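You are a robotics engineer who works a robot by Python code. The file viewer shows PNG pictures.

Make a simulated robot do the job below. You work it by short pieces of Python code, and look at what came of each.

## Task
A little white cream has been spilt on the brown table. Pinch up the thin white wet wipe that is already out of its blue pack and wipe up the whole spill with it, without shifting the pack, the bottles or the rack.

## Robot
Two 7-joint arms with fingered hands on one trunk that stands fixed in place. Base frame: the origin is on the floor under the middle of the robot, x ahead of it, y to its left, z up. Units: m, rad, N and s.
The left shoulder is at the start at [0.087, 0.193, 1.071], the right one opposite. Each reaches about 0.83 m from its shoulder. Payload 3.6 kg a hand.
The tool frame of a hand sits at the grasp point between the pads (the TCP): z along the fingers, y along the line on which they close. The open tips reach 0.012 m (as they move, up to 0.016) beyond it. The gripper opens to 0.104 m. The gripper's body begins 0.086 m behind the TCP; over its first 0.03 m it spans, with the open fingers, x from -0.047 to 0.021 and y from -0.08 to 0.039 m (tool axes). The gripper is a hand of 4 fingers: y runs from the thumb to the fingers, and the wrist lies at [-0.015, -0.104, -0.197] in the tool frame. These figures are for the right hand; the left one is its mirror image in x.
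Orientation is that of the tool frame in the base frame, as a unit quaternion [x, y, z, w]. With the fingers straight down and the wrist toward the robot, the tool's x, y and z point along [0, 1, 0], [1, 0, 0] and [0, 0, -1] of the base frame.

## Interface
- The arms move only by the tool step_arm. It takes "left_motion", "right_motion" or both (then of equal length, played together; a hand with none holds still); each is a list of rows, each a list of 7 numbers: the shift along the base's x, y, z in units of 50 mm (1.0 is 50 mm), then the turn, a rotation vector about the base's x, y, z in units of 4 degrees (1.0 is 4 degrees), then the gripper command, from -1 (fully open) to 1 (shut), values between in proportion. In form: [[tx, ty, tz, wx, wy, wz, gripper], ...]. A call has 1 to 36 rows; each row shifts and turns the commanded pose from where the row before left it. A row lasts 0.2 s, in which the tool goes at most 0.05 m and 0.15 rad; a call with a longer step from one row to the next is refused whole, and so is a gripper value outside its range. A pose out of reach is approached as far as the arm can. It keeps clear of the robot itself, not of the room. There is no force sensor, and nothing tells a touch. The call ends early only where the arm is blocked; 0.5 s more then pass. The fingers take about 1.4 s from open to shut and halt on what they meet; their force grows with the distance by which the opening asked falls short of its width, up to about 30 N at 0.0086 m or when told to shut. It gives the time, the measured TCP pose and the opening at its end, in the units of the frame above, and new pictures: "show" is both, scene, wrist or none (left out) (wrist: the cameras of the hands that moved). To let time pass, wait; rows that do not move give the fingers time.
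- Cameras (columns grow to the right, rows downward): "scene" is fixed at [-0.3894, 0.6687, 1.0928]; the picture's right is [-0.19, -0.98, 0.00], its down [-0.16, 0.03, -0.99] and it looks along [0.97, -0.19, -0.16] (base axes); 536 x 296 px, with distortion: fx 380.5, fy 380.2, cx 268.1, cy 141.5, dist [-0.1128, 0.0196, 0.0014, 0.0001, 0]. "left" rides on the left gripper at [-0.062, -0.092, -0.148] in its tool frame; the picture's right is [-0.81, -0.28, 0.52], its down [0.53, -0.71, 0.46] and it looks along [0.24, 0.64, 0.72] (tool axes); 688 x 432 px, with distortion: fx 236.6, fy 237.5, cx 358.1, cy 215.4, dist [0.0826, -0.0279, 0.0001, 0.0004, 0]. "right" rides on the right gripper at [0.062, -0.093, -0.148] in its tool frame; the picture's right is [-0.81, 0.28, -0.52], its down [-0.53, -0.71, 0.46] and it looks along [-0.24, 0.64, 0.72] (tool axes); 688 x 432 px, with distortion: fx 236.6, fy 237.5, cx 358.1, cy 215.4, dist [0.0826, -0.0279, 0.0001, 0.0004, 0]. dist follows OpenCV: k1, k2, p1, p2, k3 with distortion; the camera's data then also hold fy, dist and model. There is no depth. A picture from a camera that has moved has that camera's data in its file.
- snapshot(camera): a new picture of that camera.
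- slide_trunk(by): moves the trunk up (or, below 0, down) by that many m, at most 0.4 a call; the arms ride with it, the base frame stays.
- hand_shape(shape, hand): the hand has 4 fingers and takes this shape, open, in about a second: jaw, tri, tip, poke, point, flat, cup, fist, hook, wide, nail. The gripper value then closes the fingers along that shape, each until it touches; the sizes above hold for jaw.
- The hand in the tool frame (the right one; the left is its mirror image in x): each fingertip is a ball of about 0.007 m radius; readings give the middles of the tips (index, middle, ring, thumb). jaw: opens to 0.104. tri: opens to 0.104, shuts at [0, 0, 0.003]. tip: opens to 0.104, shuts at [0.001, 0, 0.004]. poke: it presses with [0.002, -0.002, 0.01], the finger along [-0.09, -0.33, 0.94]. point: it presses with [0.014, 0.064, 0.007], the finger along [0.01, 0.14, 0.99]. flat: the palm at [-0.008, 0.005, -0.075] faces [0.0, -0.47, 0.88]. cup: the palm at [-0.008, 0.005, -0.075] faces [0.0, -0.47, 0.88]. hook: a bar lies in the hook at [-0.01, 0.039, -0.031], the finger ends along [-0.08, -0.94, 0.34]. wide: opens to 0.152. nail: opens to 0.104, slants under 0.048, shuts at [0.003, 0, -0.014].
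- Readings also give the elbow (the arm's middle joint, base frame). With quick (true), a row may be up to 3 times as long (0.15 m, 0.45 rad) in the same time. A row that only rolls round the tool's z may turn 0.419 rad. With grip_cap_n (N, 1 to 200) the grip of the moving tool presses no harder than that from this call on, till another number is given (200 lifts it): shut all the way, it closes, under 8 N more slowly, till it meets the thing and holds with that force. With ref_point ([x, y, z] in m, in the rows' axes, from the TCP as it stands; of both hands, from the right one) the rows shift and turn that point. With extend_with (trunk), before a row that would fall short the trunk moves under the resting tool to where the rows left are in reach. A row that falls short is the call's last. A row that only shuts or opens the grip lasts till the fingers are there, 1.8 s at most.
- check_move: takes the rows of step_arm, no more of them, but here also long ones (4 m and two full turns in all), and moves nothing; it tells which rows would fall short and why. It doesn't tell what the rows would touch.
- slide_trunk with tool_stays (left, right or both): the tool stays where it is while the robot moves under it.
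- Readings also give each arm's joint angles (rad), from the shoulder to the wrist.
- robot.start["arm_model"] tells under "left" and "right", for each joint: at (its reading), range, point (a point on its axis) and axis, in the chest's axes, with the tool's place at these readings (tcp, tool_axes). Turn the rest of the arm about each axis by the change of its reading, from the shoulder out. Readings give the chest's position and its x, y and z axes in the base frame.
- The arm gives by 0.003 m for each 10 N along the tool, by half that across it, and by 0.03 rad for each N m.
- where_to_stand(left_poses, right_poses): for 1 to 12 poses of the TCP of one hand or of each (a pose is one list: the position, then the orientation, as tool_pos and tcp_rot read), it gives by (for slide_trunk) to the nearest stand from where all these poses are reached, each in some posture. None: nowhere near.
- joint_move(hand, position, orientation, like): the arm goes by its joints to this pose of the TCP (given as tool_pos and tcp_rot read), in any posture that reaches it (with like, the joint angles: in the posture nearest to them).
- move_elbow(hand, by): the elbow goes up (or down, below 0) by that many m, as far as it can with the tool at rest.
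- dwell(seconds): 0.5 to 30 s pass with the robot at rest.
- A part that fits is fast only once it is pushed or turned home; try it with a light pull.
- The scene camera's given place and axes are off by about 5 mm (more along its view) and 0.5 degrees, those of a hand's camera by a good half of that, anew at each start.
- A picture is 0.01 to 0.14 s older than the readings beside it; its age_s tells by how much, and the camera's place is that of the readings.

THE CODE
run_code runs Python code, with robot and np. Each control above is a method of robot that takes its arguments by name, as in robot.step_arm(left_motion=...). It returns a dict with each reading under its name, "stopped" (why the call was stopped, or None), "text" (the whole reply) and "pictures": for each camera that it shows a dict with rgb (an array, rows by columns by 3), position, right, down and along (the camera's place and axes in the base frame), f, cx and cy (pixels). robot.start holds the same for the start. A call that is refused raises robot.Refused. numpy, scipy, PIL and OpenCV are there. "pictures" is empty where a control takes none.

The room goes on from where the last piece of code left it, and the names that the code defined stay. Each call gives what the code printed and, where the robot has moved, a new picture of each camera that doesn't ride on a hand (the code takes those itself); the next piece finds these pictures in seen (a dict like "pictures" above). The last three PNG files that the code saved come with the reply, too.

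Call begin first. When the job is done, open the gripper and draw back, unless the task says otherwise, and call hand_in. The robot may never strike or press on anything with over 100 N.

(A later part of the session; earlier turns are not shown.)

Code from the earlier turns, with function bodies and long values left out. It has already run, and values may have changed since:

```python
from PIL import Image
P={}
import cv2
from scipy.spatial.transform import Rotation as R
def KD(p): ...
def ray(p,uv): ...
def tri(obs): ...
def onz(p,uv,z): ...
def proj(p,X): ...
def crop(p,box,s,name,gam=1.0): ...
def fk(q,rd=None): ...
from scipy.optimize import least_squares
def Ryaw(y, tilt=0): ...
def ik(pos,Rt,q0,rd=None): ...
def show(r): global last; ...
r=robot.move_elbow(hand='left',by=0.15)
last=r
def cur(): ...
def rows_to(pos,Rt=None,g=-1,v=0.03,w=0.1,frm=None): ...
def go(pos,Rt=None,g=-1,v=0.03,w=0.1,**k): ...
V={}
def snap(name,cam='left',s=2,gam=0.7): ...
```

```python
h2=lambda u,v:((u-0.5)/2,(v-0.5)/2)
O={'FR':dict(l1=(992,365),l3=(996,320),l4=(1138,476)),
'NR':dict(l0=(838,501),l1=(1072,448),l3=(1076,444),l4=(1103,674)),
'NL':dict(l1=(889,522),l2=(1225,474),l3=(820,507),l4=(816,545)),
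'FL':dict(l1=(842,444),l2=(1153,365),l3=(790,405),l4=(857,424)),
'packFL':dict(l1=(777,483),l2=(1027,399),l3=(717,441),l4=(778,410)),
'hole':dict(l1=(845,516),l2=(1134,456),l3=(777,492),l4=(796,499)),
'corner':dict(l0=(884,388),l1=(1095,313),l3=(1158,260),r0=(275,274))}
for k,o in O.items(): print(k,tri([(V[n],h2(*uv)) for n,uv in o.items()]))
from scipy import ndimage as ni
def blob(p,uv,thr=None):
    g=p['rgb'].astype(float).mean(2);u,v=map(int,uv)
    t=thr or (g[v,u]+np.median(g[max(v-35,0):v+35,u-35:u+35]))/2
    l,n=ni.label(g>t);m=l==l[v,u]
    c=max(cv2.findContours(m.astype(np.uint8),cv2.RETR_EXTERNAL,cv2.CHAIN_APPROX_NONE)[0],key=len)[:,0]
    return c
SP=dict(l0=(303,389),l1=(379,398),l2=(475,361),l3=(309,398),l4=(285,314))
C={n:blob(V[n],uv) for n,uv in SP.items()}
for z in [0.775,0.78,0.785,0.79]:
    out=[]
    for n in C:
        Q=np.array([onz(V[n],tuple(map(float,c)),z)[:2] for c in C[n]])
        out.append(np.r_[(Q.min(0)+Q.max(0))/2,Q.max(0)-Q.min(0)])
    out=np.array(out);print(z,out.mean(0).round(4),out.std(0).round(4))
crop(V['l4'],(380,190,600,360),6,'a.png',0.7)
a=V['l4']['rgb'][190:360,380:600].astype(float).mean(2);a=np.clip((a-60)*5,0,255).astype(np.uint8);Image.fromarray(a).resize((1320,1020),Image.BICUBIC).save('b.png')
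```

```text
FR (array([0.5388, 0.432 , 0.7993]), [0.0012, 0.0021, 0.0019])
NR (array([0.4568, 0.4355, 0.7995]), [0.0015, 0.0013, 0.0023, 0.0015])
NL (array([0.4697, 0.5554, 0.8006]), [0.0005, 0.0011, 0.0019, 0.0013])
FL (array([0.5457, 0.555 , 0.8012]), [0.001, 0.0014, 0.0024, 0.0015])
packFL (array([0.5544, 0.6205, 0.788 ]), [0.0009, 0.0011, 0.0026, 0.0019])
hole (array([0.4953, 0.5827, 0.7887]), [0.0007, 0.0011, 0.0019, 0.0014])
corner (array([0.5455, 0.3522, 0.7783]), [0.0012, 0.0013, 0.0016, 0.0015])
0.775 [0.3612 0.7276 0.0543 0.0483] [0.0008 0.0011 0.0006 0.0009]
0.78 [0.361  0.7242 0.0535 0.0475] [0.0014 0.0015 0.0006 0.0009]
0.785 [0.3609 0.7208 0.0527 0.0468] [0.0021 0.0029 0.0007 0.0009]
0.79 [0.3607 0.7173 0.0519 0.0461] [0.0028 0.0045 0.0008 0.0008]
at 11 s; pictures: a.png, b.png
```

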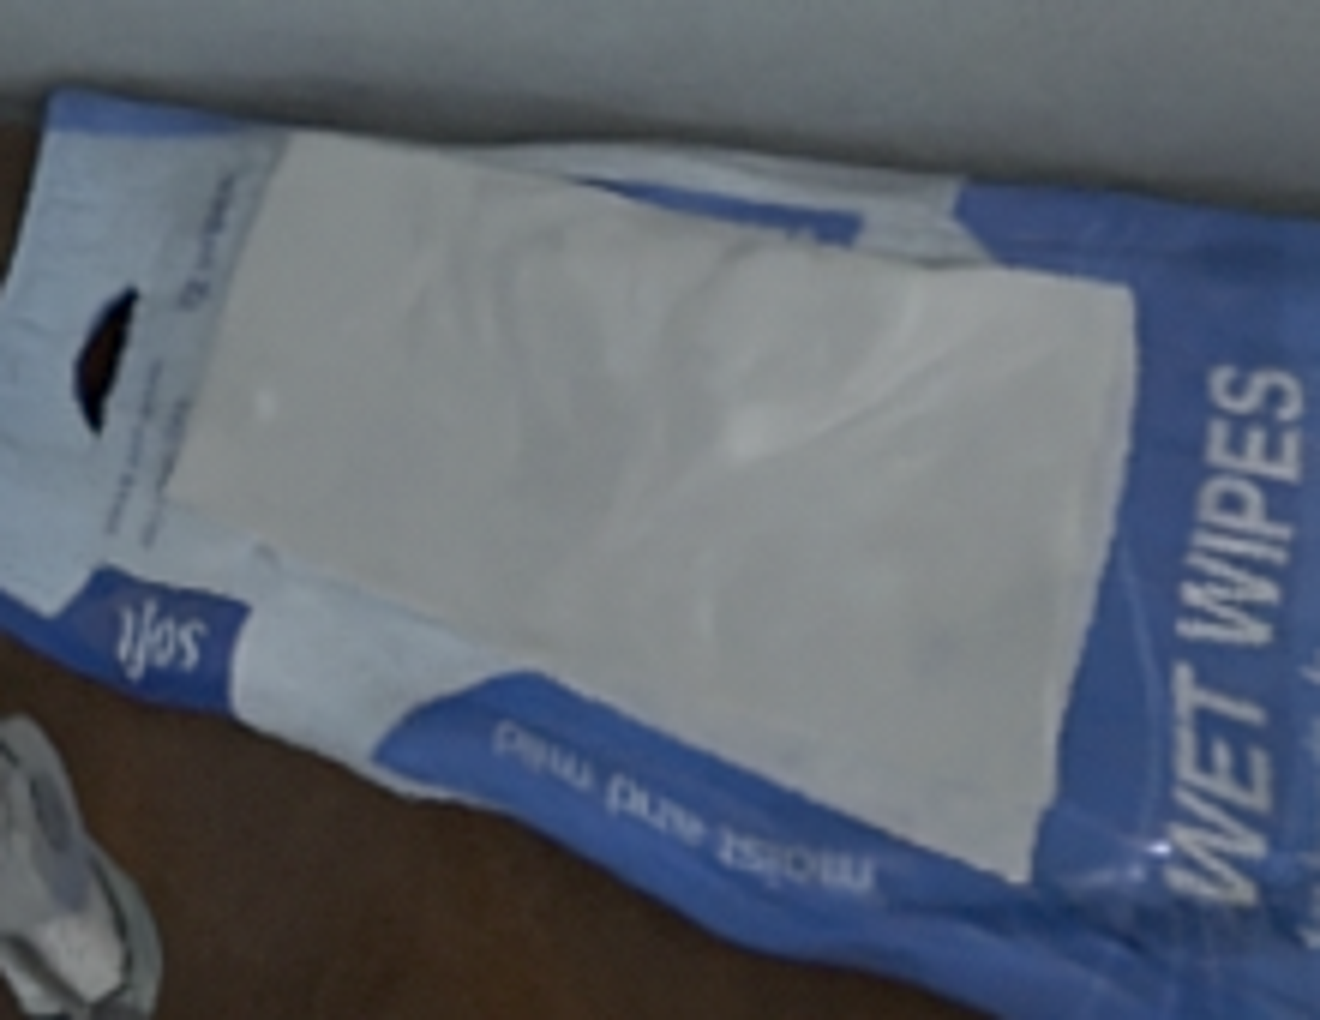

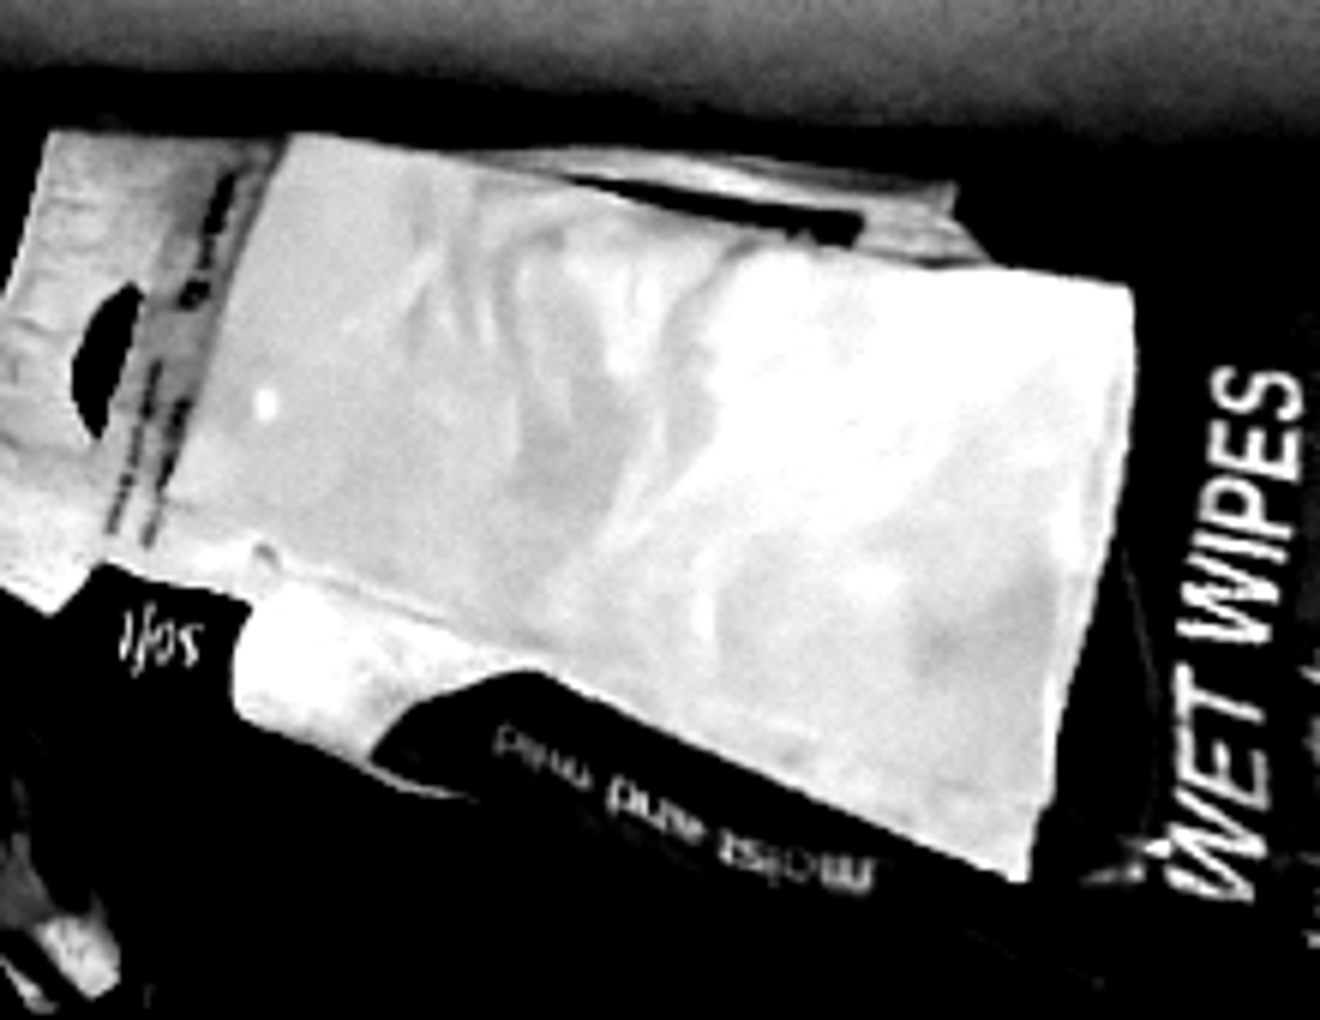

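```python
def adj(p,x):
    M=np.array([p['right'],p['down'],p['along']]).T
    M2=M@R.from_rotvec(x[:3]).as_matrix()
    q=dict(p);q['right'],q['down'],q['along']=M2.T;q['position']=np.array(p['position'])+M@x[3:6];return q
# rectified views on plane z, matched by local correlation
def ortho(p,z,x0,x1,y0,y1,res=0.0005):
    xs=np.arange(x1,x0,-res);ys=np.arange(y1,y0,-res)
    X,Y=np.meshgrid(xs,ys,indexing='ij')
    uv=proj(p,np.c_[X.ravel(),Y.ravel(),np.full(X.size,z)]).reshape(X.shape+(2,)).astype(np.float32)
    return cv2.remap(p['rgb'],uv[...,0],uv[...,1],cv2.INTER_CUBIC),xs,ys
names=['l0','l1','l2','l3','l4']
OR={n:ortho(V[n],0.797,0.40,0.58,0.34,0.66) for n in names}
xs,ys=OR['l3'][1:]
G={n:cv2.GaussianBlur(OR[n][0].astype(np.float32).mean(2),(0,0),1.5) for n in names}
pts=cv2.goodFeaturesToTrack(G['l4'],60,0.02,14,blockSize=9)[:,0].astype(int)
tracks=[]
for u,v in pts:
    h=14;S=16
    if min(u,v)<h+S or u>=len(ys)-h-S or v>=len(xs)-h-S: continue
    T=G['l4'][v-h:v+h+1,u-h:u+h+1];tr={'l4':proj(V['l4'],[xs[v],ys[u],0.797])[0]}
    for n in names[:-1]:
        m=cv2.matchTemplate(G[n][v-h-S:v+h+S+1,u-h-S:u+h+S+1],T,cv2.TM_CCOEFF_NORMED)
        _,mx,_,(a,b)=cv2.minMaxLoc(m)
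        if mx>0.88 and 0<a<2*S and 0<b<2*S:
            da=0.5*(m[b,a-1]-m[b,a+1])/(m[b,a-1]-2*m[b,a]+m[b,a+1]);db=0.5*(m[b-1,a]-m[b+1,a])/(m[b-1,a]-2*m[b,a]+m[b+1,a])
            tr[n]=proj(V[n],[xs[v]-(b+db-S)*.0005,ys[u]-(a+da-S)*.0005,0.797])[0]
    if len(tr)>=3: tracks.append(tr)
print(len(tracks))
keys=list(O)
for k in keys: tracks.append({n:np.array(h2(*uv)) for n,uv in O[k].items() if n[0]=='l'})
# spill centroid
tr={}
for n in C:
    Q=np.array([onz(V[n],tuple(map(float,c)),0.775)[:2] for c in C[n]],np.float32);m=cv2.moments(Q*1000)
    tr[n]=proj(V[n],[m['m10']/m['m00']/1000,m['m01']/m['m00']/1000,0.775])[0]
tracks.append(tr);keys.append('spill')
X0=np.array([tri([(V[n],tuple(uv)) for n,uv in t.items()])[0] for t in tracks])
def f(x):
    A={n:adj(V[n],x[:6]) for n in names};X=x[6:].reshape(-1,3);e=[x[:3]/0.005*0.5,x[3:6]/0.003*0.5]
    for n in names:
        idx=[i for i,t in enumerate(tracks) if n in t]
        e.append((proj(A[n],X[idx])-np.array([tracks[i][n] for i in idx])).ravel())
    return np.concatenate(e)
s=least_squares(f,np.r_[np.zeros(6),X0.ravel()],loss='soft_l1',f_scale=0.6,x_scale=0.003)
CAL=s.x[:6];print(CAL.round(4),np.median(abs(s.fun)),np.median(abs(f(np.r_[np.zeros(6),X0.ravel()]))))
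X=s.x[6:].reshape(-1,3)
for k,x in zip(keys,X[-len(keys):]):print(k,x.round(4))
print(X[:-len(keys)].round(3).tolist())
im=np.concatenate([ortho(adj(V[n],CAL),0.8,0.40,0.58,0.34,0.66)[0] for n in ['l1','l3','l4']],0)
Image.fromarray((255*(im/255.)**.7).astype(np.uint8)).save('a.png')
```

```text
38
[-0.0138  0.0169  0.0087 -0.0092 -0.0023  0.0033] 0.2770399238864343 0.7961125786684704
FR [0.5351 0.4376 0.8019]
NR [0.4545 0.4402 0.7999]
NL [0.4668 0.56   0.8038]
FL [0.5422 0.5593 0.8029]
packFL [0.551 0.624 0.789]
hole [0.4923 0.5871 0.7906]
corner [0.5449 0.3553 0.7738]
spill [0.3588 0.7346 0.7768]
[[0.507, 0.588, 0.79], [0.453, 0.543, 0.8], [0.477, 0.584, 0.793], [0.456, 0.442, 0.8], [0.497, 0.428, 0.797], [0.483, 0.427, 0.797], [0.509, 0.425, 0.796], [0.437, 0.561, 0.794], [0.525, 0.426, 0.796], [0.447, 0.551, 0.798], [0.535, 0.439, 0.802], [0.438, 0.52, 0.79], [0.442, 0.582, 0.792], [0.452, 0.573, 0.793], [0.435, 0.541, 0.794], [0.45, 0.561, 0.796], [0.484, 0.42, 0.797], [0.446, 0.473, 0.796], [0.551, 0.46, 0.793], [0.539, 0.619, 0.791], [0.447, 0.484, 0.798], [0.449, 0.456, 0.801], [0.491, 0.416, 0.796], [0.534, 0.456, 0.806], [0.443, 0.396, 0.788], [0.541, 0.559, 0.802], [0.446, 0.606, 0.795], [0.463, 0.414, 0.797], [0.514, 0.414, 0.796], [0.502, 0.414, 0.795], [0.491, 0.595, 0.79], [0.448, 0.499, 0.803], [0.457, 0.564, 0.798], [0.48, 0.572, 0.796], [0.528, 0.414, 0.793], [0.458, 0.573, 0.795], [0.497, 0.584, 0.79], [0.463, 0.611, 0.793]]
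at 11 s; pictures: a.png
```

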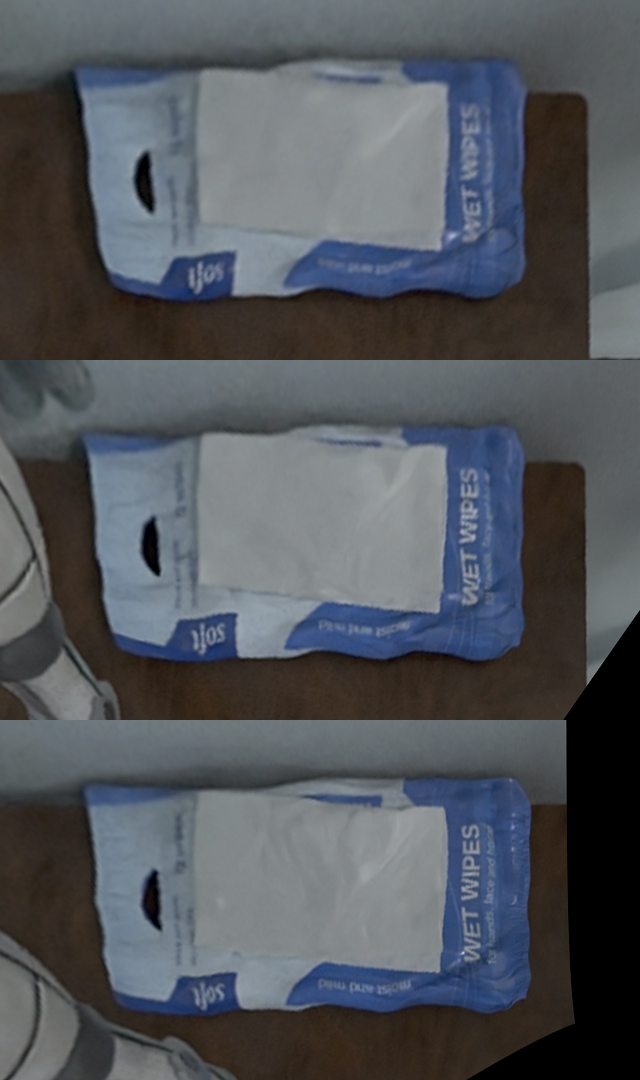

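```python
for n,uv in [('l0',(1376,402)),('l0',(1117,526)),('l0',(1030,564)),('r0',(460,620)),('r0',(785,778)),('r0',(60,440))]:
    print('wallfoot',onz(V[n],h2(*uv),0))
p=V['l4'];Rt=R.from_quat(last['left_tcp_rot']);tips=np.array(last['left_tool_pos'])+Rt.apply(last['left_fingertips'])
im=(255*(p['rgb']/255.)**.7).astype(np.uint8)[160:380,290:450];im=cv2.resize(im,None,fx=5,fy=5,interpolation=cv2.INTER_CUBIC)
for pp,c in [(p,(255,0,0)),(adj(p,CAL),(0,255,0))]:
    for t,uv in zip(tips,proj(pp,tips)):
        d=np.dot(t-pp['position'],pp['along'])
        cv2.circle(im,tuple(((uv-[290,160]+.5)*5).astype(int).tolist()),int(5*236*.007/d),c,1)
Image.fromarray(im).save('a.png')
for g in [-0.5,-0.25,0,0.25,0.5,0.75,0.9,1]:
    r=robot.step_arm(left_motion=[[0,0,0,0,0,0,g]]);last=r
    print(g,r['left_width'],r['left_fingertips'],r['left_tool_pos'])
snap('l5')
```

```text
wallfoot [ 0.5432 -0.33    0.    ]
wallfoot [0.5391 0.0963 0.    ]
wallfoot [0.5412 0.2609 0.    ]
wallfoot [0.5435 0.0995 0.    ]
wallfoot [ 0.5356 -0.7451  0.    ]
wallfoot [0.5451 0.7824 0.    ]
-0.5 0.0779 [[-0.0059, 0.0457, 0.0043], [0.0104, 0.0459, 0.0039], [0.0269, 0.047, -0.0005], [0.0009, -0.0462, 0.0021]] [0.4489, 0.5501, 0.901]
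-0.25 0.0651 [[-0.0059, 0.0397, 0.0042], [0.0101, 0.0394, 0.0038], [0.0271, 0.0399, -0.0001], [0.0001, -0.0397, 0.0031]] [0.4489, 0.5501, 0.901]
0 0.0514 [[-0.0064, 0.0326, 0.0037], [0.0112, 0.0332, 0.0038], [0.0279, 0.0337, 0.0005], [-0.0003, -0.0328, 0.0028]] [0.4489, 0.5501, 0.901]
0.25 0.0369 [[-0.0059, 0.0267, 0.0042], [0.0111, 0.0262, 0.0047], [0.0264, 0.0271, -0.0003], [-0.0004, -0.0259, 0.0036]] [0.4489, 0.5501, 0.901]
0.5 0.0255 [[-0.0061, 0.019, 0.0036], [0.0109, 0.0191, 0.0042], [0.0265, 0.0217, -0.0005], [0.0003, -0.0195, 0.0026]] [0.4489, 0.5501, 0.901]
0.75 0.0109 [[-0.0071, 0.0131, 0.0045], [0.0108, 0.0139, 0.0034], [0.0272, 0.0134, -0.0001], [-0.0002, -0.0126, 0.0026]] [0.4489, 0.5501, 0.901]
0.9 0.0054 [[-0.0059, 0.0078, 0.0034], [0.0111, 0.0077, 0.0022], [0.0265, 0.0113, 0.0004], [0.0002, -0.0011, -0.0001]] [0.4489, 0.5501, 0.901]
1 0.0 [[-0.005, -0.0038, 0.001], [0.0131, 0.0077, 0.0054], [0.027, 0.0036, -0.0006], [0.0034, 0.0045, -0.001]] [0.4489, 0.5501, 0.901]
at 25 s; pictures: scene, a.png, l5.png
```

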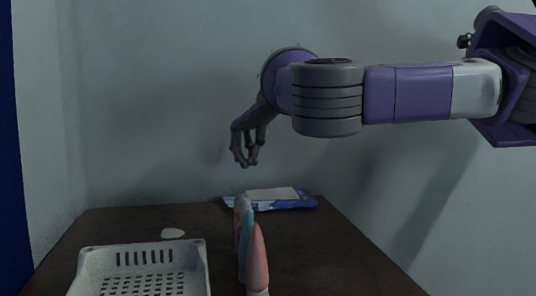

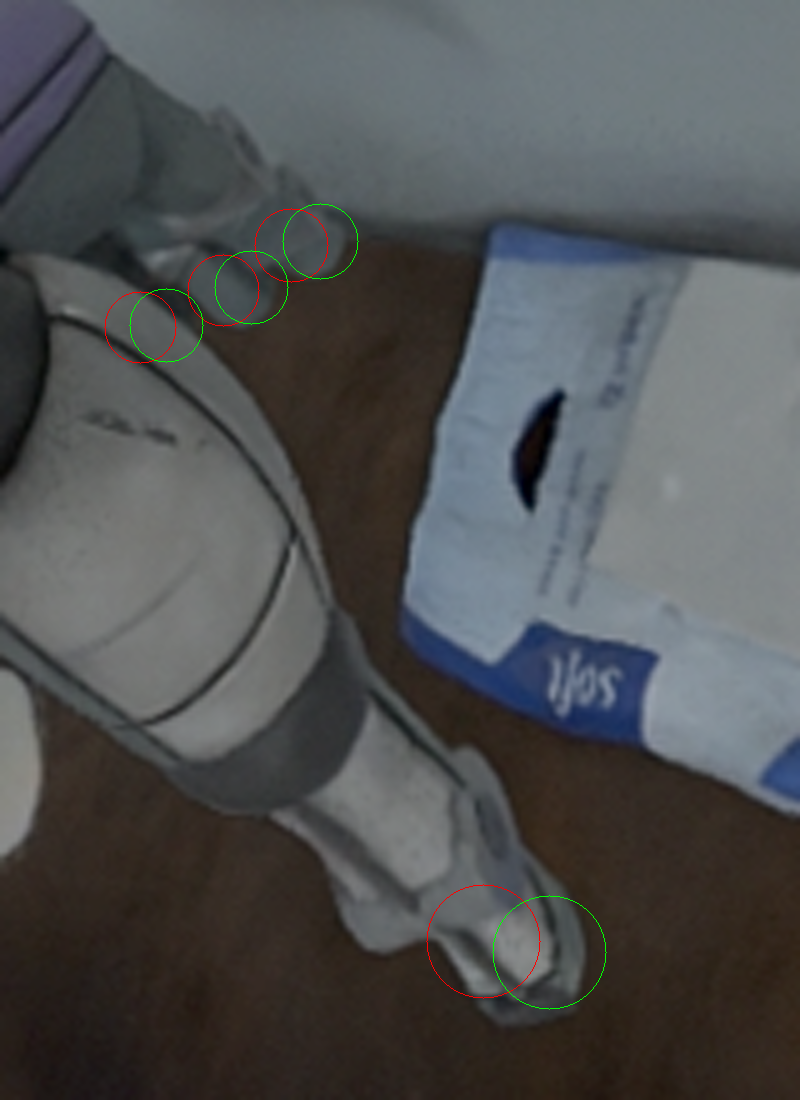

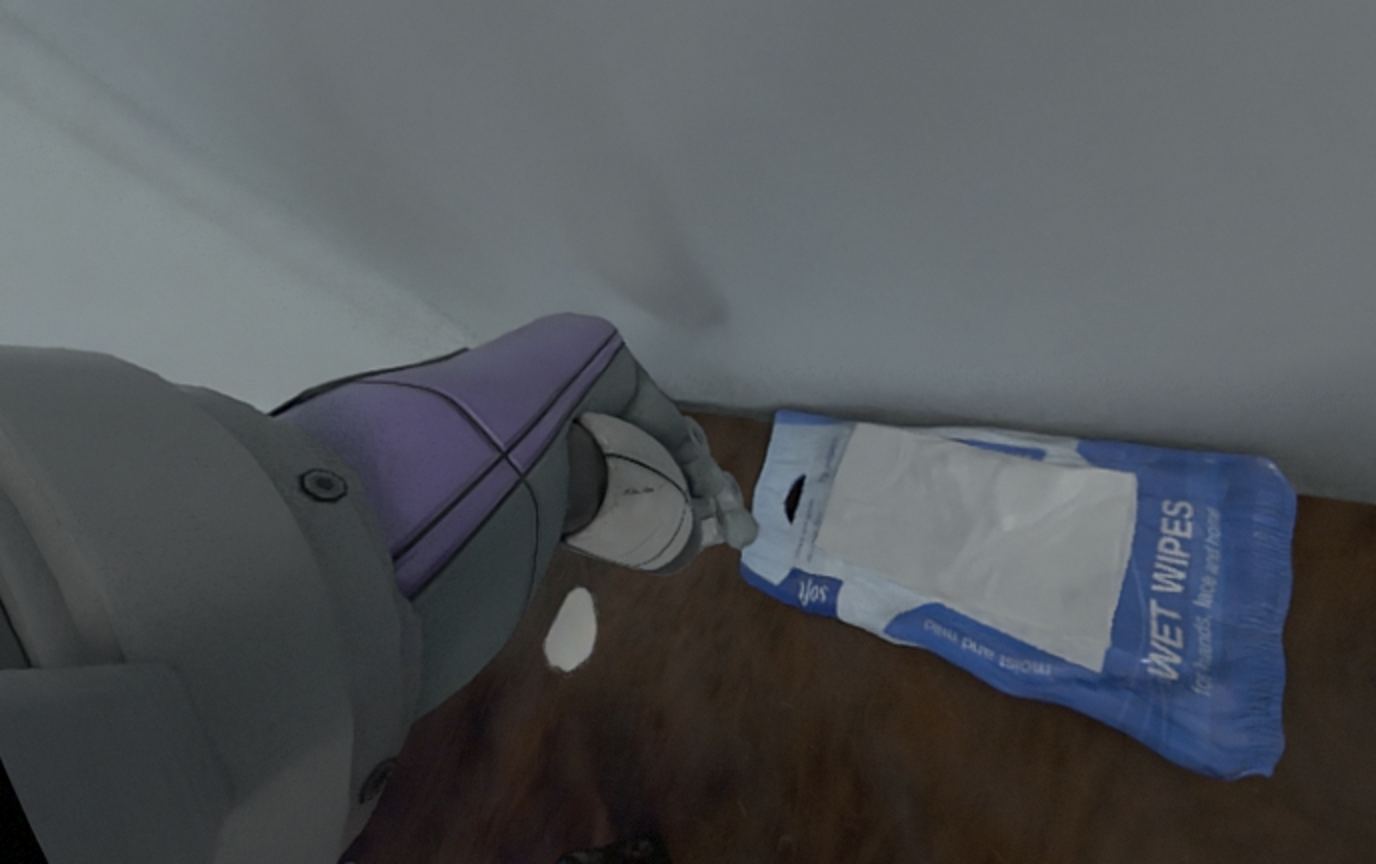

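```python
def grip(g,**k):
    global last
    r=robot.step_arm(left_motion=[[0,0,0,0,0,0,g]],**k);last=r
    print(g,k,r['left_width'],r['left_fingertips'],r['left_tool_pos']);return r
grip(0.3)
for cap in [8,15]:
    grip(1,grip_cap_n=cap);grip(1);grip(0.3)
for sh in ['tri','tip']:
    r=robot.hand_shape(shape=sh,hand='left');last=r;print(sh,r['left_fingertips'])
    grip(0);grip(0.6);grip(1,grip_cap_n=10);grip(1);grip(1,grip_cap_n=200);grip(1)
    snap('t'+sh)
    grip(0)
```

```text
0.3 {} 0.0338 [[-0.0055, 0.0253, 0.0038], [0.0104, 0.0245, 0.0043], [0.0266, 0.0255, 0.0], [-0.0003, -0.0261, 0.0034]] [0.4489, 0.5501, 0.901]
1 {'grip_cap_n': 8} 0.0 [[-0.0058, 0.0063, 0.0042], [0.0114, 0.0048, 0.0029], [0.0276, 0.004, -0.0007], [0.0001, -0.0033, 0.0032]] [0.4489, 0.5501, 0.901]
1 {} 0.0 [[-0.0066, 0.0057, 0.0044], [0.0114, 0.0048, 0.0029], [0.0276, 0.004, -0.0007], [0.0002, -0.0022, 0.0025]] [0.4489, 0.5501, 0.901]
0.3 {} 0.0356 [[-0.0062, 0.0246, 0.0042], [0.0108, 0.025, 0.0039], [0.0279, 0.0259, 0.0002], [0.0001, -0.0266, 0.0037]] [0.4489, 0.5501, 0.901]
1 {'grip_cap_n': 15} 0.0001 [[-0.0058, 0.0058, 0.0039], [0.0107, 0.0017, 0.0026], [0.0284, 0.0045, 0.0], [-0.0005, -0.0048, 0.0009]] [0.4489, 0.5501, 0.901]
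1 {} 0.0001 [[-0.0063, 0.0049, 0.0046], [0.0099, 0.002, 0.0023], [0.0284, 0.0045, 0.0], [0.0004, -0.0024, 0.0014]] [0.4489, 0.5501, 0.901]
0.3 {} 0.0353 [[-0.0065, 0.0248, 0.0041], [0.0115, 0.0256, 0.0045], [0.0281, 0.0258, -0.0003], [0.0001, -0.0256, 0.0028]] [0.4489, 0.5501, 0.901]
tri [[-0.0069, 0.055, 0.0036], [0.0088, 0.0593, 0.0038], [0.0249, -0.007, -0.0534], [-0.0003, -0.0587, 0.0018]]
0 {} 0.0515 [[-0.0093, 0.0332, 0.0034], [0.0083, 0.034, 0.0044], [0.0249, -0.0078, -0.0547], [-0.0003, -0.0341, 0.0037]] [0.4489, 0.5501, 0.901]
0.6 {} 0.0204 [[-0.0091, 0.0144, 0.0036], [0.0088, 0.0142, 0.0024], [0.0251, -0.0071, -0.0565], [-0.0014, -0.013, 0.0016]] [0.4489, 0.5501, 0.901]
1 {'grip_cap_n': 10} 0.0001 [[-0.0081, 0.0041, 0.0036], [0.0079, 0.0037, 0.002], [0.0251, -0.0071, -0.0565], [-0.0007, -0.0034, 0.0019]] [0.4489, 0.5501, 0.901]
1 {} 0.0001 [[-0.0082, 0.003, 0.0041], [0.0085, 0.0025, 0.003], [0.0252, -0.0056, -0.0646], [-0.0002, -0.0038, 0.0017]] [0.4489, 0.5501, 0.901]
1 {'grip_cap_n': 200} 0.0001 [[-0.0095, 0.0018, 0.003], [0.0094, 0.0011, 0.003], [0.025, -0.0035, -0.0647], [-0.0008, 0.002, 0.0011]] [0.4489, 0.5501, 0.901]
1 {} 0.0001 [[-0.0087, 0.0001, 0.0032], [0.012, -0.0025, 0.0011], [0.0248, -0.0046, -0.0631], [0.0002, 0.0075, -0.0012]] [0.4489, 0.5501, 0.901]
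0 {} 0.0507 [[-0.0087, 0.0322, 0.0038], [0.0094, 0.0327, 0.0042], [0.0253, -0.0069, -0.055], [-0.0002, -0.0341, 0.002]] [0.4489, 0.5501, 0.901]
tip [[-0.0006, 0.0574, 0.0016], [0.0095, -0.0029, -0.0457], [0.0253, -0.0069, -0.055], [-0.0002, -0.0591, 0.0021]]
0 {} 0.0497 [[0.0001, 0.0328, 0.0046], [0.0088, -0.0042, -0.0476], [0.0253, -0.0069, -0.055], [0.0005, -0.0339, 0.0028]] [0.4489, 0.5501, 0.901]
0.6 {} 0.0209 [[-0.0013, 0.017, 0.0028], [0.0088, -0.0042, -0.0476], [0.0253, -0.0069, -0.055], [-0.0007, -0.0172, 0.0022]] [0.4489, 0.5501, 0.901]
1 {'grip_cap_n': 10} 0.0 [[-0.0024, 0.0022, 0.0031], [0.0084, -0.0034, -0.0489], [0.0248, -0.0067, -0.0567], [0.0003, -0.0086, 0.0027]] [0.4489, 0.5501, 0.901]
1 {} 0.0 [[-0.0014, 0.005, 0.0037], [0.0086, -0.0036, -0.0547], [0.0251, -0.0052, -0.0615], [0.0012, -0.006, 0.0027]] [0.4489, 0.5501, 0.901]
1 {'grip_cap_n': 200} 0.0 [[-0.0033, -0.0101, -0.0018], [0.0085, -0.0019, -0.056], [0.0254, -0.0059, -0.0638], [0.0058, 0.0055, -0.0023]] [0.4489, 0.5501, 0.901]
1 {} 0.0 [[-0.0048, -0.0145, -0.0044], [0.0094, -0.0015, -0.0576], [0.0245, -0.0036, -0.0647], [0.0066, 0.0087, -0.0041]] [0.4489, 0.5501, 0.901]
0 {} 0.0504 [[0.0008, 0.0331, 0.0038], [0.0085, -0.0039, -0.0468], [0.0249, -0.0073, -0.0562], [-0.0003, -0.0348, 0.0033]] [0.4489, 0.5501, 0.901]
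at 53 s; pictures: scene, ttri.png, ttip.png
```

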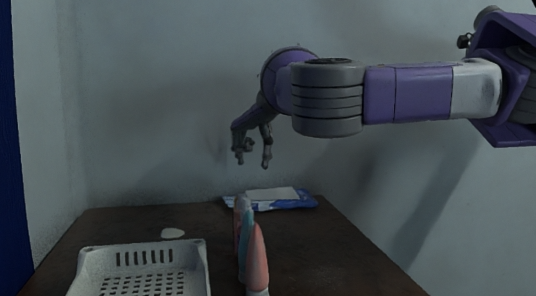

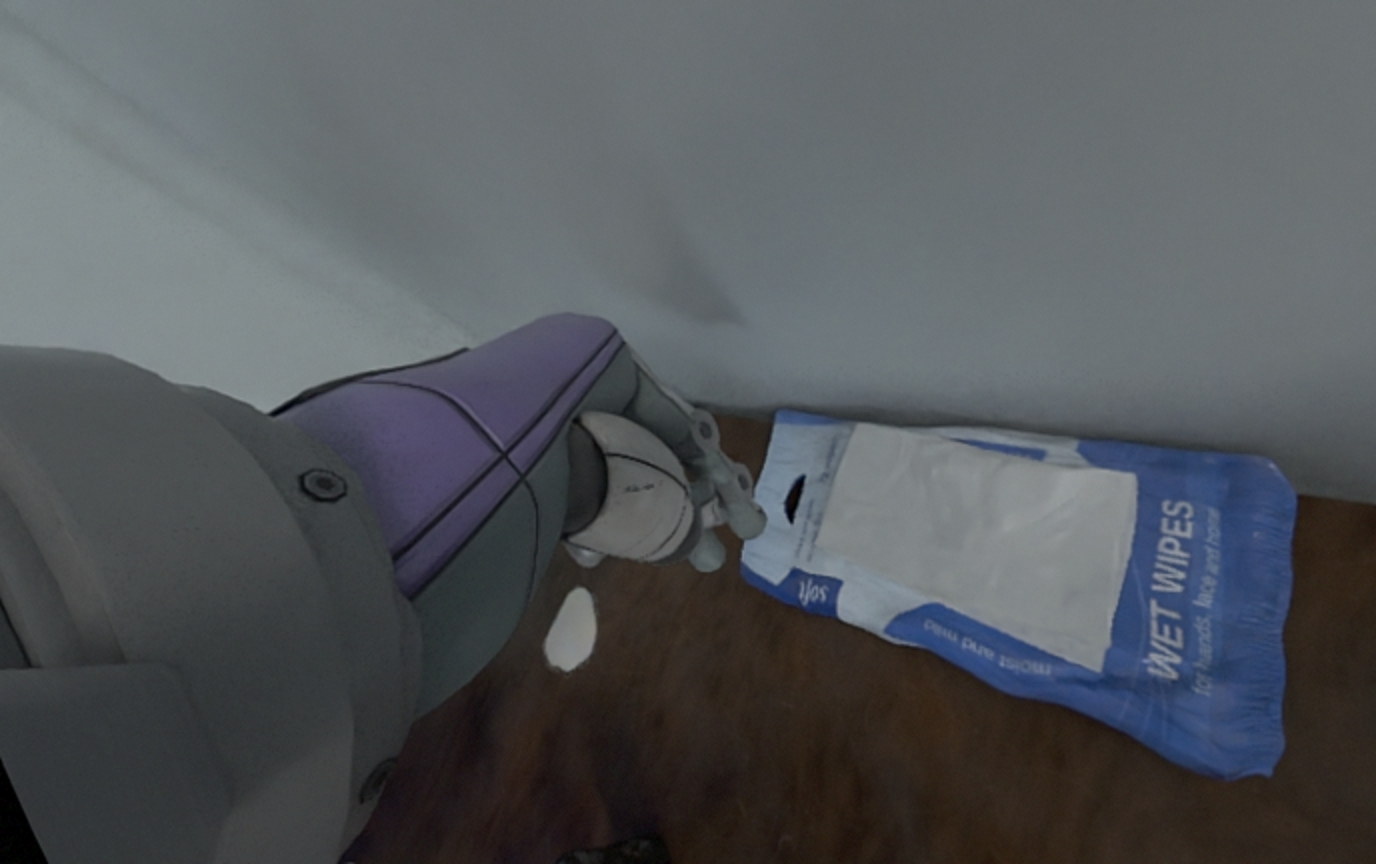

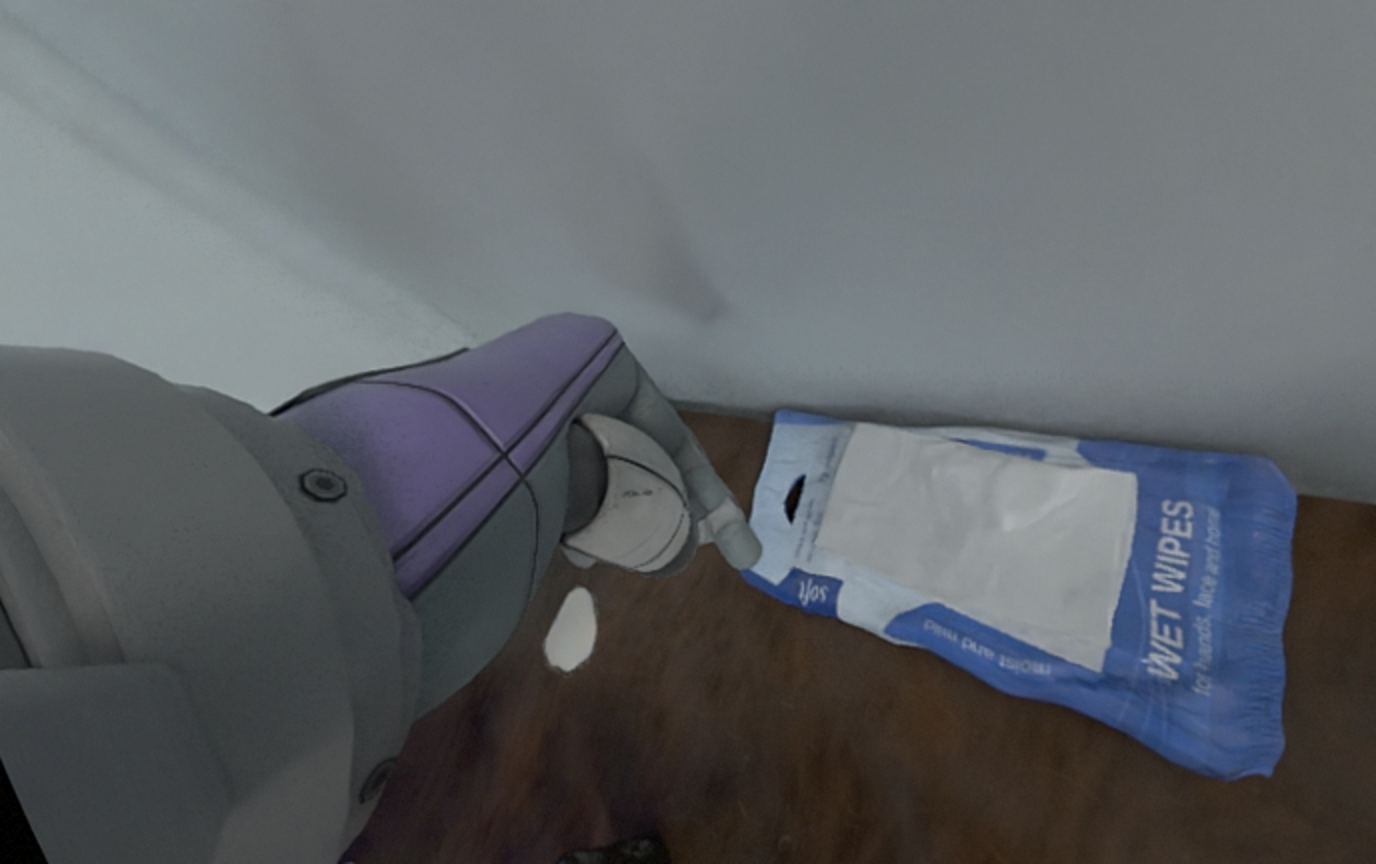

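```python
r=robot.hand_shape(shape='jaw',hand='left');last=r
grip(-0.1,grip_cap_n=12)
go([0.49,0.496,0.87],Ryaw(55),g=-0.1,v=0.02)
go([0.49,0.496,0.83],Ryaw(55),g=-0.1,v=0.01)
print(last['left_fingertips'])
snap('l6')
```

```text
-0.1 {'grip_cap_n': 12} 0.0526 [[-0.0053, 0.0342, 0.0038], [0.0112, 0.0353, 0.004], [0.0268, 0.0363, 0.0006], [-0.0004, -0.031, 0.0031]] [0.4489, 0.5501, 0.901]
t 56.2 stopped None pos [0.4914, 0.4961, 0.8698] rot [0.3, 0.954, 0.0, -0.001] w 0.0569 elbow [0.1413, 0.5022, 1.0901] q [-0.536, 1.672, 1.059, 1.868, 0.951, -1.374, 1.438] chest [0.0697, -0.0, 1.0893]
t 57.4 stopped None pos [0.4883, 0.4948, 0.8289] rot [0.301, 0.954, -0.001, -0.001] w 0.0569 elbow [0.1423, 0.5016, 1.0776] q [-0.583, 1.67, 1.007, 1.874, 0.899, -1.299, 1.506] chest [0.0697, 0.0004, 1.0821]
[[-0.0057, 0.0349, 0.0042], [0.0114, 0.0359, 0.0042], [0.0268, 0.0363, 0.0006], [0.0001, -0.0369, 0.0034]]
at 57 s; pictures: scene, l6.png
```

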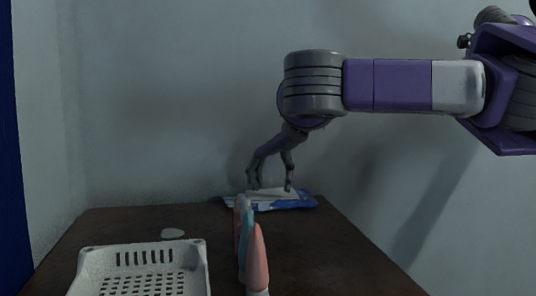

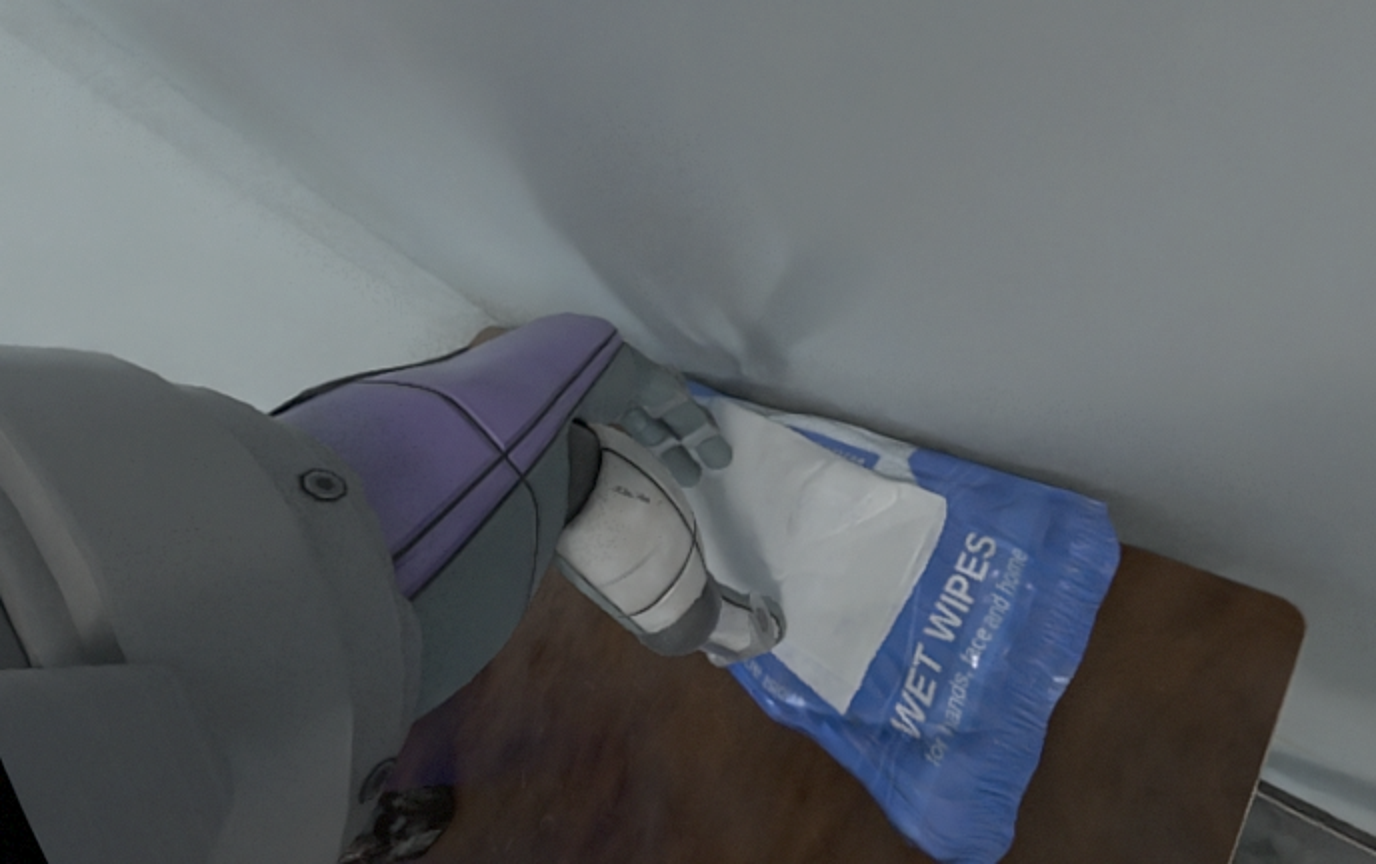

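```python
def step(d,g,n=1,rv=(0,0,0),**k):
    global last
    r=robot.step_arm(left_motion=[list(np.array(d)/n/0.05)+list(np.array(rv)/n/4)+[g]]*n,**k);last=r
    Rt=R.from_quat(r['left_tcp_rot']);tz=(np.array(r['left_tool_pos'])+Rt.apply(r['left_fingertips']))[:,2]
    print(r['stopped'],r['left_tool_pos'],r['left_tcp_rot'],r['left_width'],'tipz',tz.round(4),'tipy',[t[1] for t in r['left_fingertips']])
    return r
step([0.005,0,-0.005],-0.1)
for i in range(4): step([0,0,-0.002],-0.1)
snap('l7')
```

```text
None [0.4944, 0.4945, 0.8235] [0.301, 0.954, -0.001, -0.001] 0.0569 tipz [0.8192 0.8192 0.8228 0.8202] tipy [0.0349, 0.0359, 0.0363, -0.0369]
None [0.4934, 0.4952, 0.8222] [0.301, 0.954, -0.001, -0.001] 0.0569 tipz [0.8179 0.8179 0.8215 0.8189] tipy [0.0349, 0.0359, 0.0363, -0.0369]
None [0.4949, 0.4967, 0.8195] [0.301, 0.954, -0.001, -0.001] 0.0569 tipz [0.8152 0.8152 0.8188 0.8162] tipy [0.0349, 0.0359, 0.0363, -0.0369]
None [0.4933, 0.4956, 0.8167] [0.301, 0.954, -0.001, -0.001] 0.0569 tipz [0.8124 0.8124 0.816  0.8134] tipy [0.0349, 0.0359, 0.0363, -0.0369]
None [0.4944, 0.4955, 0.817] [0.301, 0.954, -0.001, -0.001] 0.0569 tipz [0.8127 0.8127 0.8163 0.8137] tipy [0.0349, 0.0359, 0.0363, -0.0369]
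at 60 s; pictures: scene, l7.png
```

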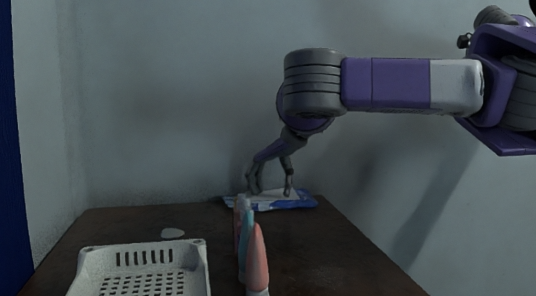

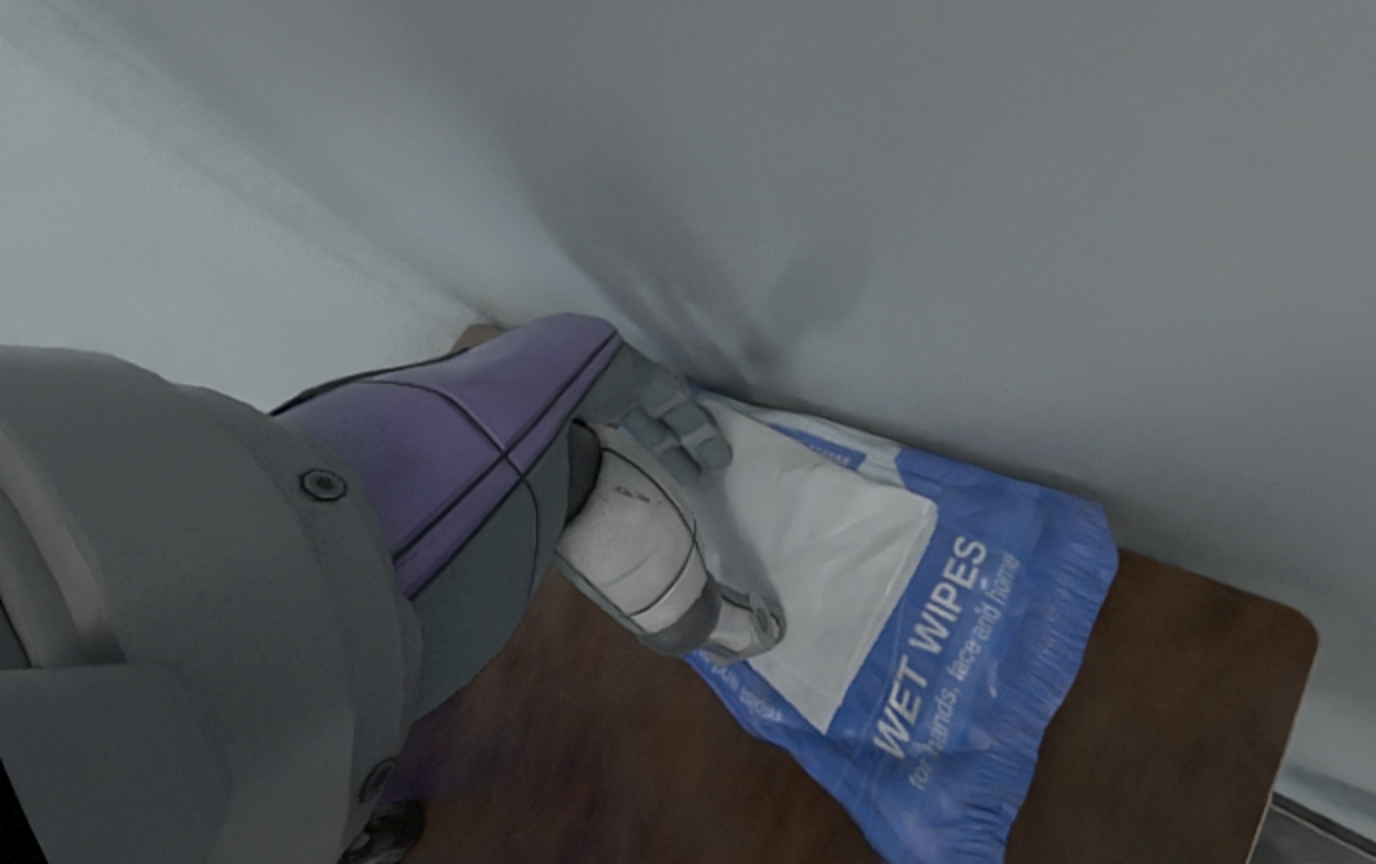

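```python
f0=np.array(last['left_fingertips'])
for i in range(4):
    r=step([0,0,-0.0015],-0.1)
    if np.abs(np.array(r['left_fingertips'])-f0).max()>0: print('changed',r['left_fingertips']);break
p=snap('l8');crop(p,(280,160,500,400),5,'a.png',0.7)
```

```text
None [0.4949, 0.4972, 0.815] [0.301, 0.954, 0.0, -0.001] 0.0572 tipz [0.8108 0.8108 0.8144 0.8116] tipy [0.0349, 0.0359, 0.0363, -0.0369]
None [0.4951, 0.4973, 0.8151] [0.301, 0.954, 0.001, 0.0] 0.0568 tipz [0.8113 0.8113 0.8146 0.8116] tipy [0.0366, 0.0344, 0.0363, -0.0369]
changed [[-0.0057, 0.0366, 0.0039], [0.0112, 0.0344, 0.0039], [0.0268, 0.0363, 0.0006], [0.0001, -0.0369, 0.0034]]
at 61 s; pictures: scene, l8.png, a.png
```

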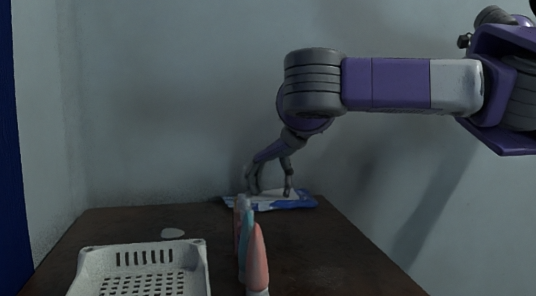

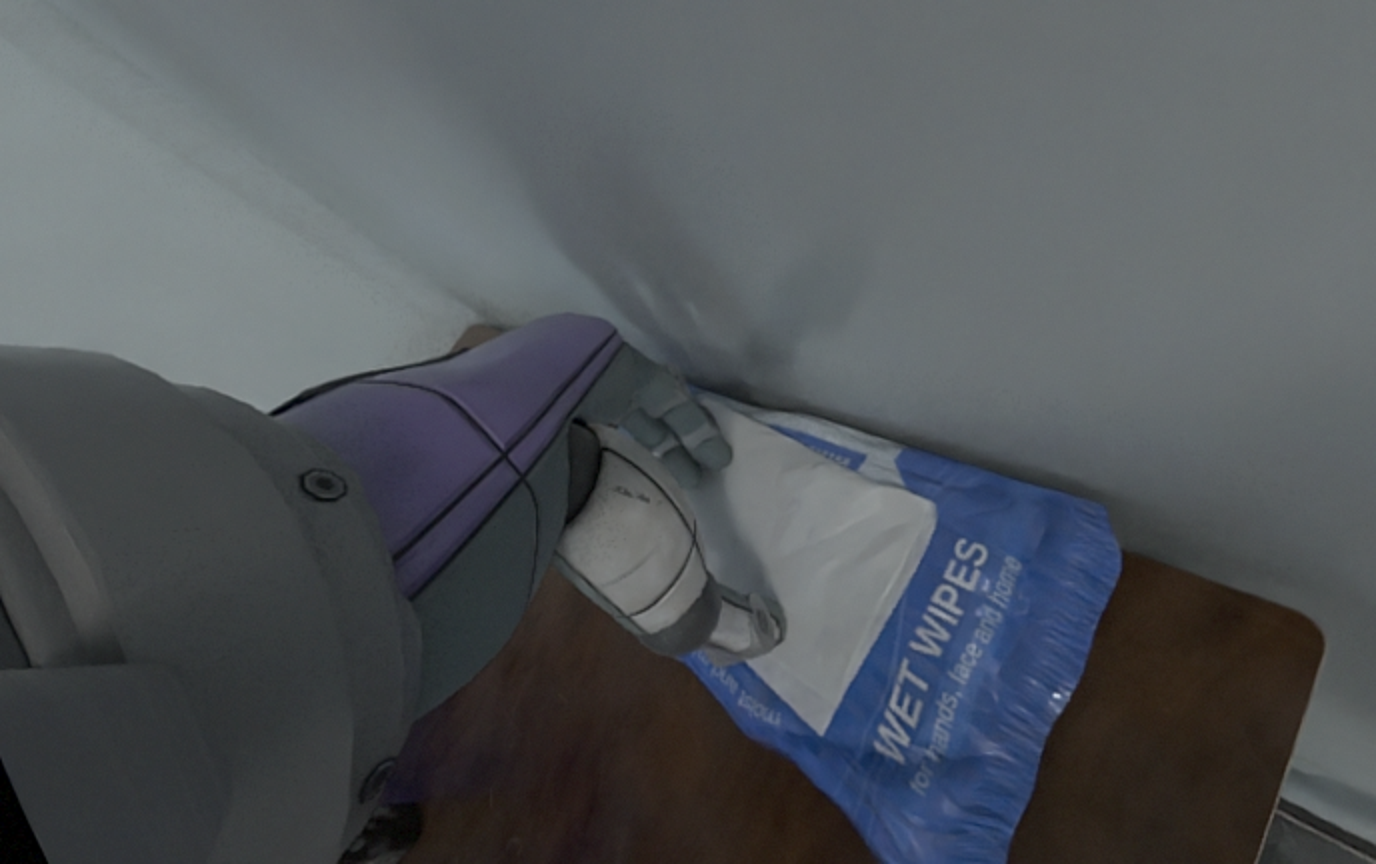

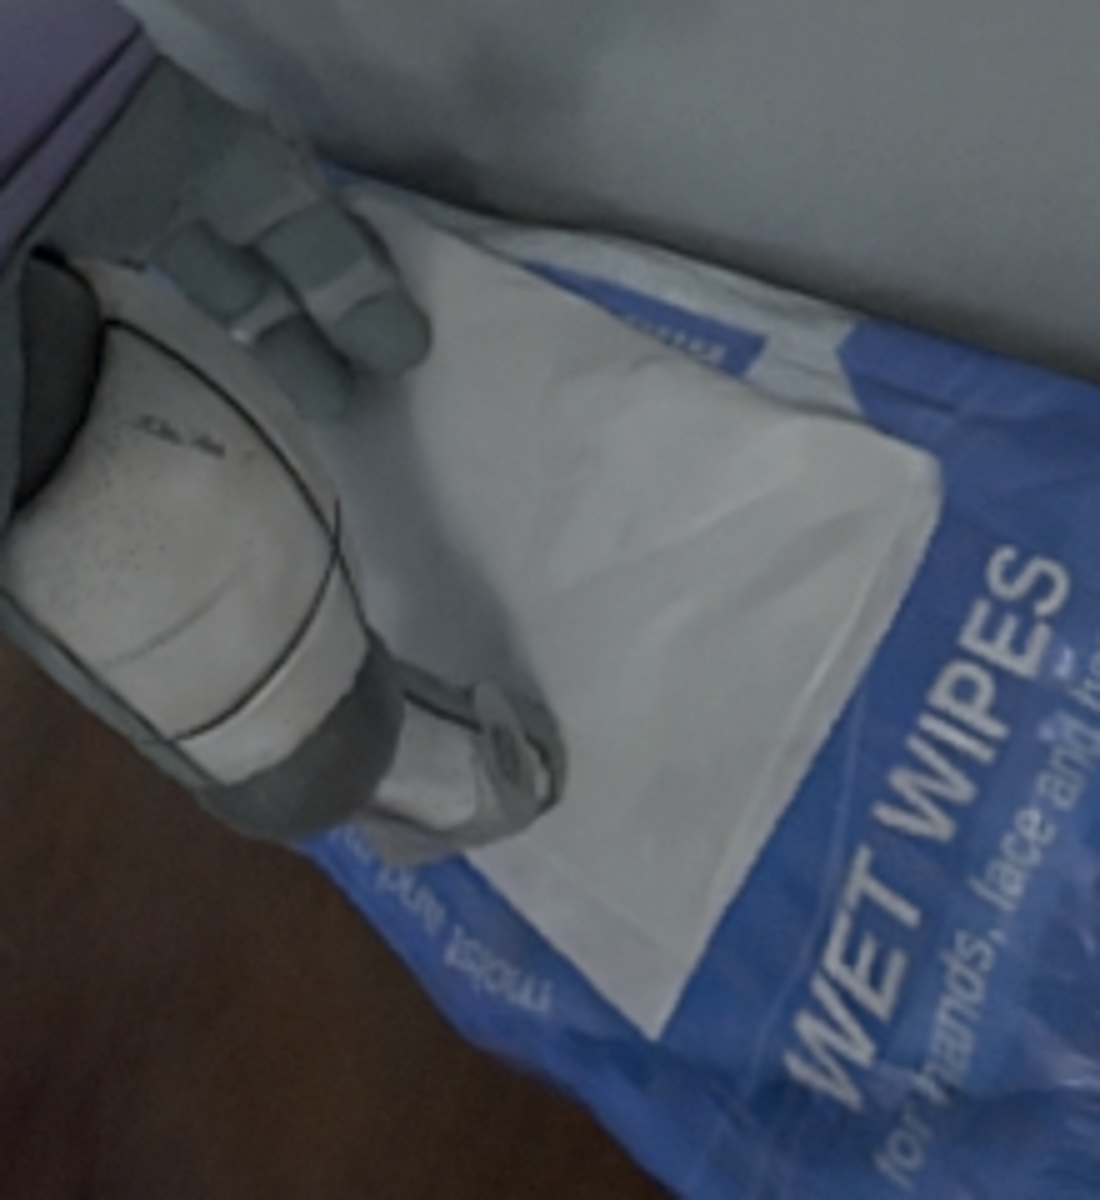

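```python
xt=R.from_quat(last['left_tcp_rot']).apply([1,0,0])
r=step([0,0,-0.0012],-0.1,rv=-1.0*xt);print(r['left_fingertips'])
r=robot.step_arm(left_motion=[[0,0,0,0,0,0,g] for g in [0.1,0.3,0.45]]);last=r
print(r['left_tool_pos'],r['left_width'],r['left_fingertips'])
p=snap('l9');crop(p,(280,160,500,400),5,'a.png',0.7)
```

```text
None [0.4946, 0.4968, 0.815] [0.3, 0.954, 0.007, 0.006] 0.0573 tipz [0.8123 0.8115 0.8148 0.811 ] tipy [0.0357, 0.0354, 0.0363, -0.0369]
[[-0.0068, 0.0357, 0.0034], [0.011, 0.0354, 0.004], [0.0268, 0.0363, 0.0006], [0.0001, -0.0369, 0.0034]]
[0.4945, 0.4949, 0.8166] 0.0343 [[-0.0055, 0.0224, 0.004], [0.011, 0.0215, 0.0039], [0.0269, 0.0222, 0.0013], [-0.0005, -0.0273, 0.0035]]
at 63 s; pictures: scene, l9.png, a.png
```

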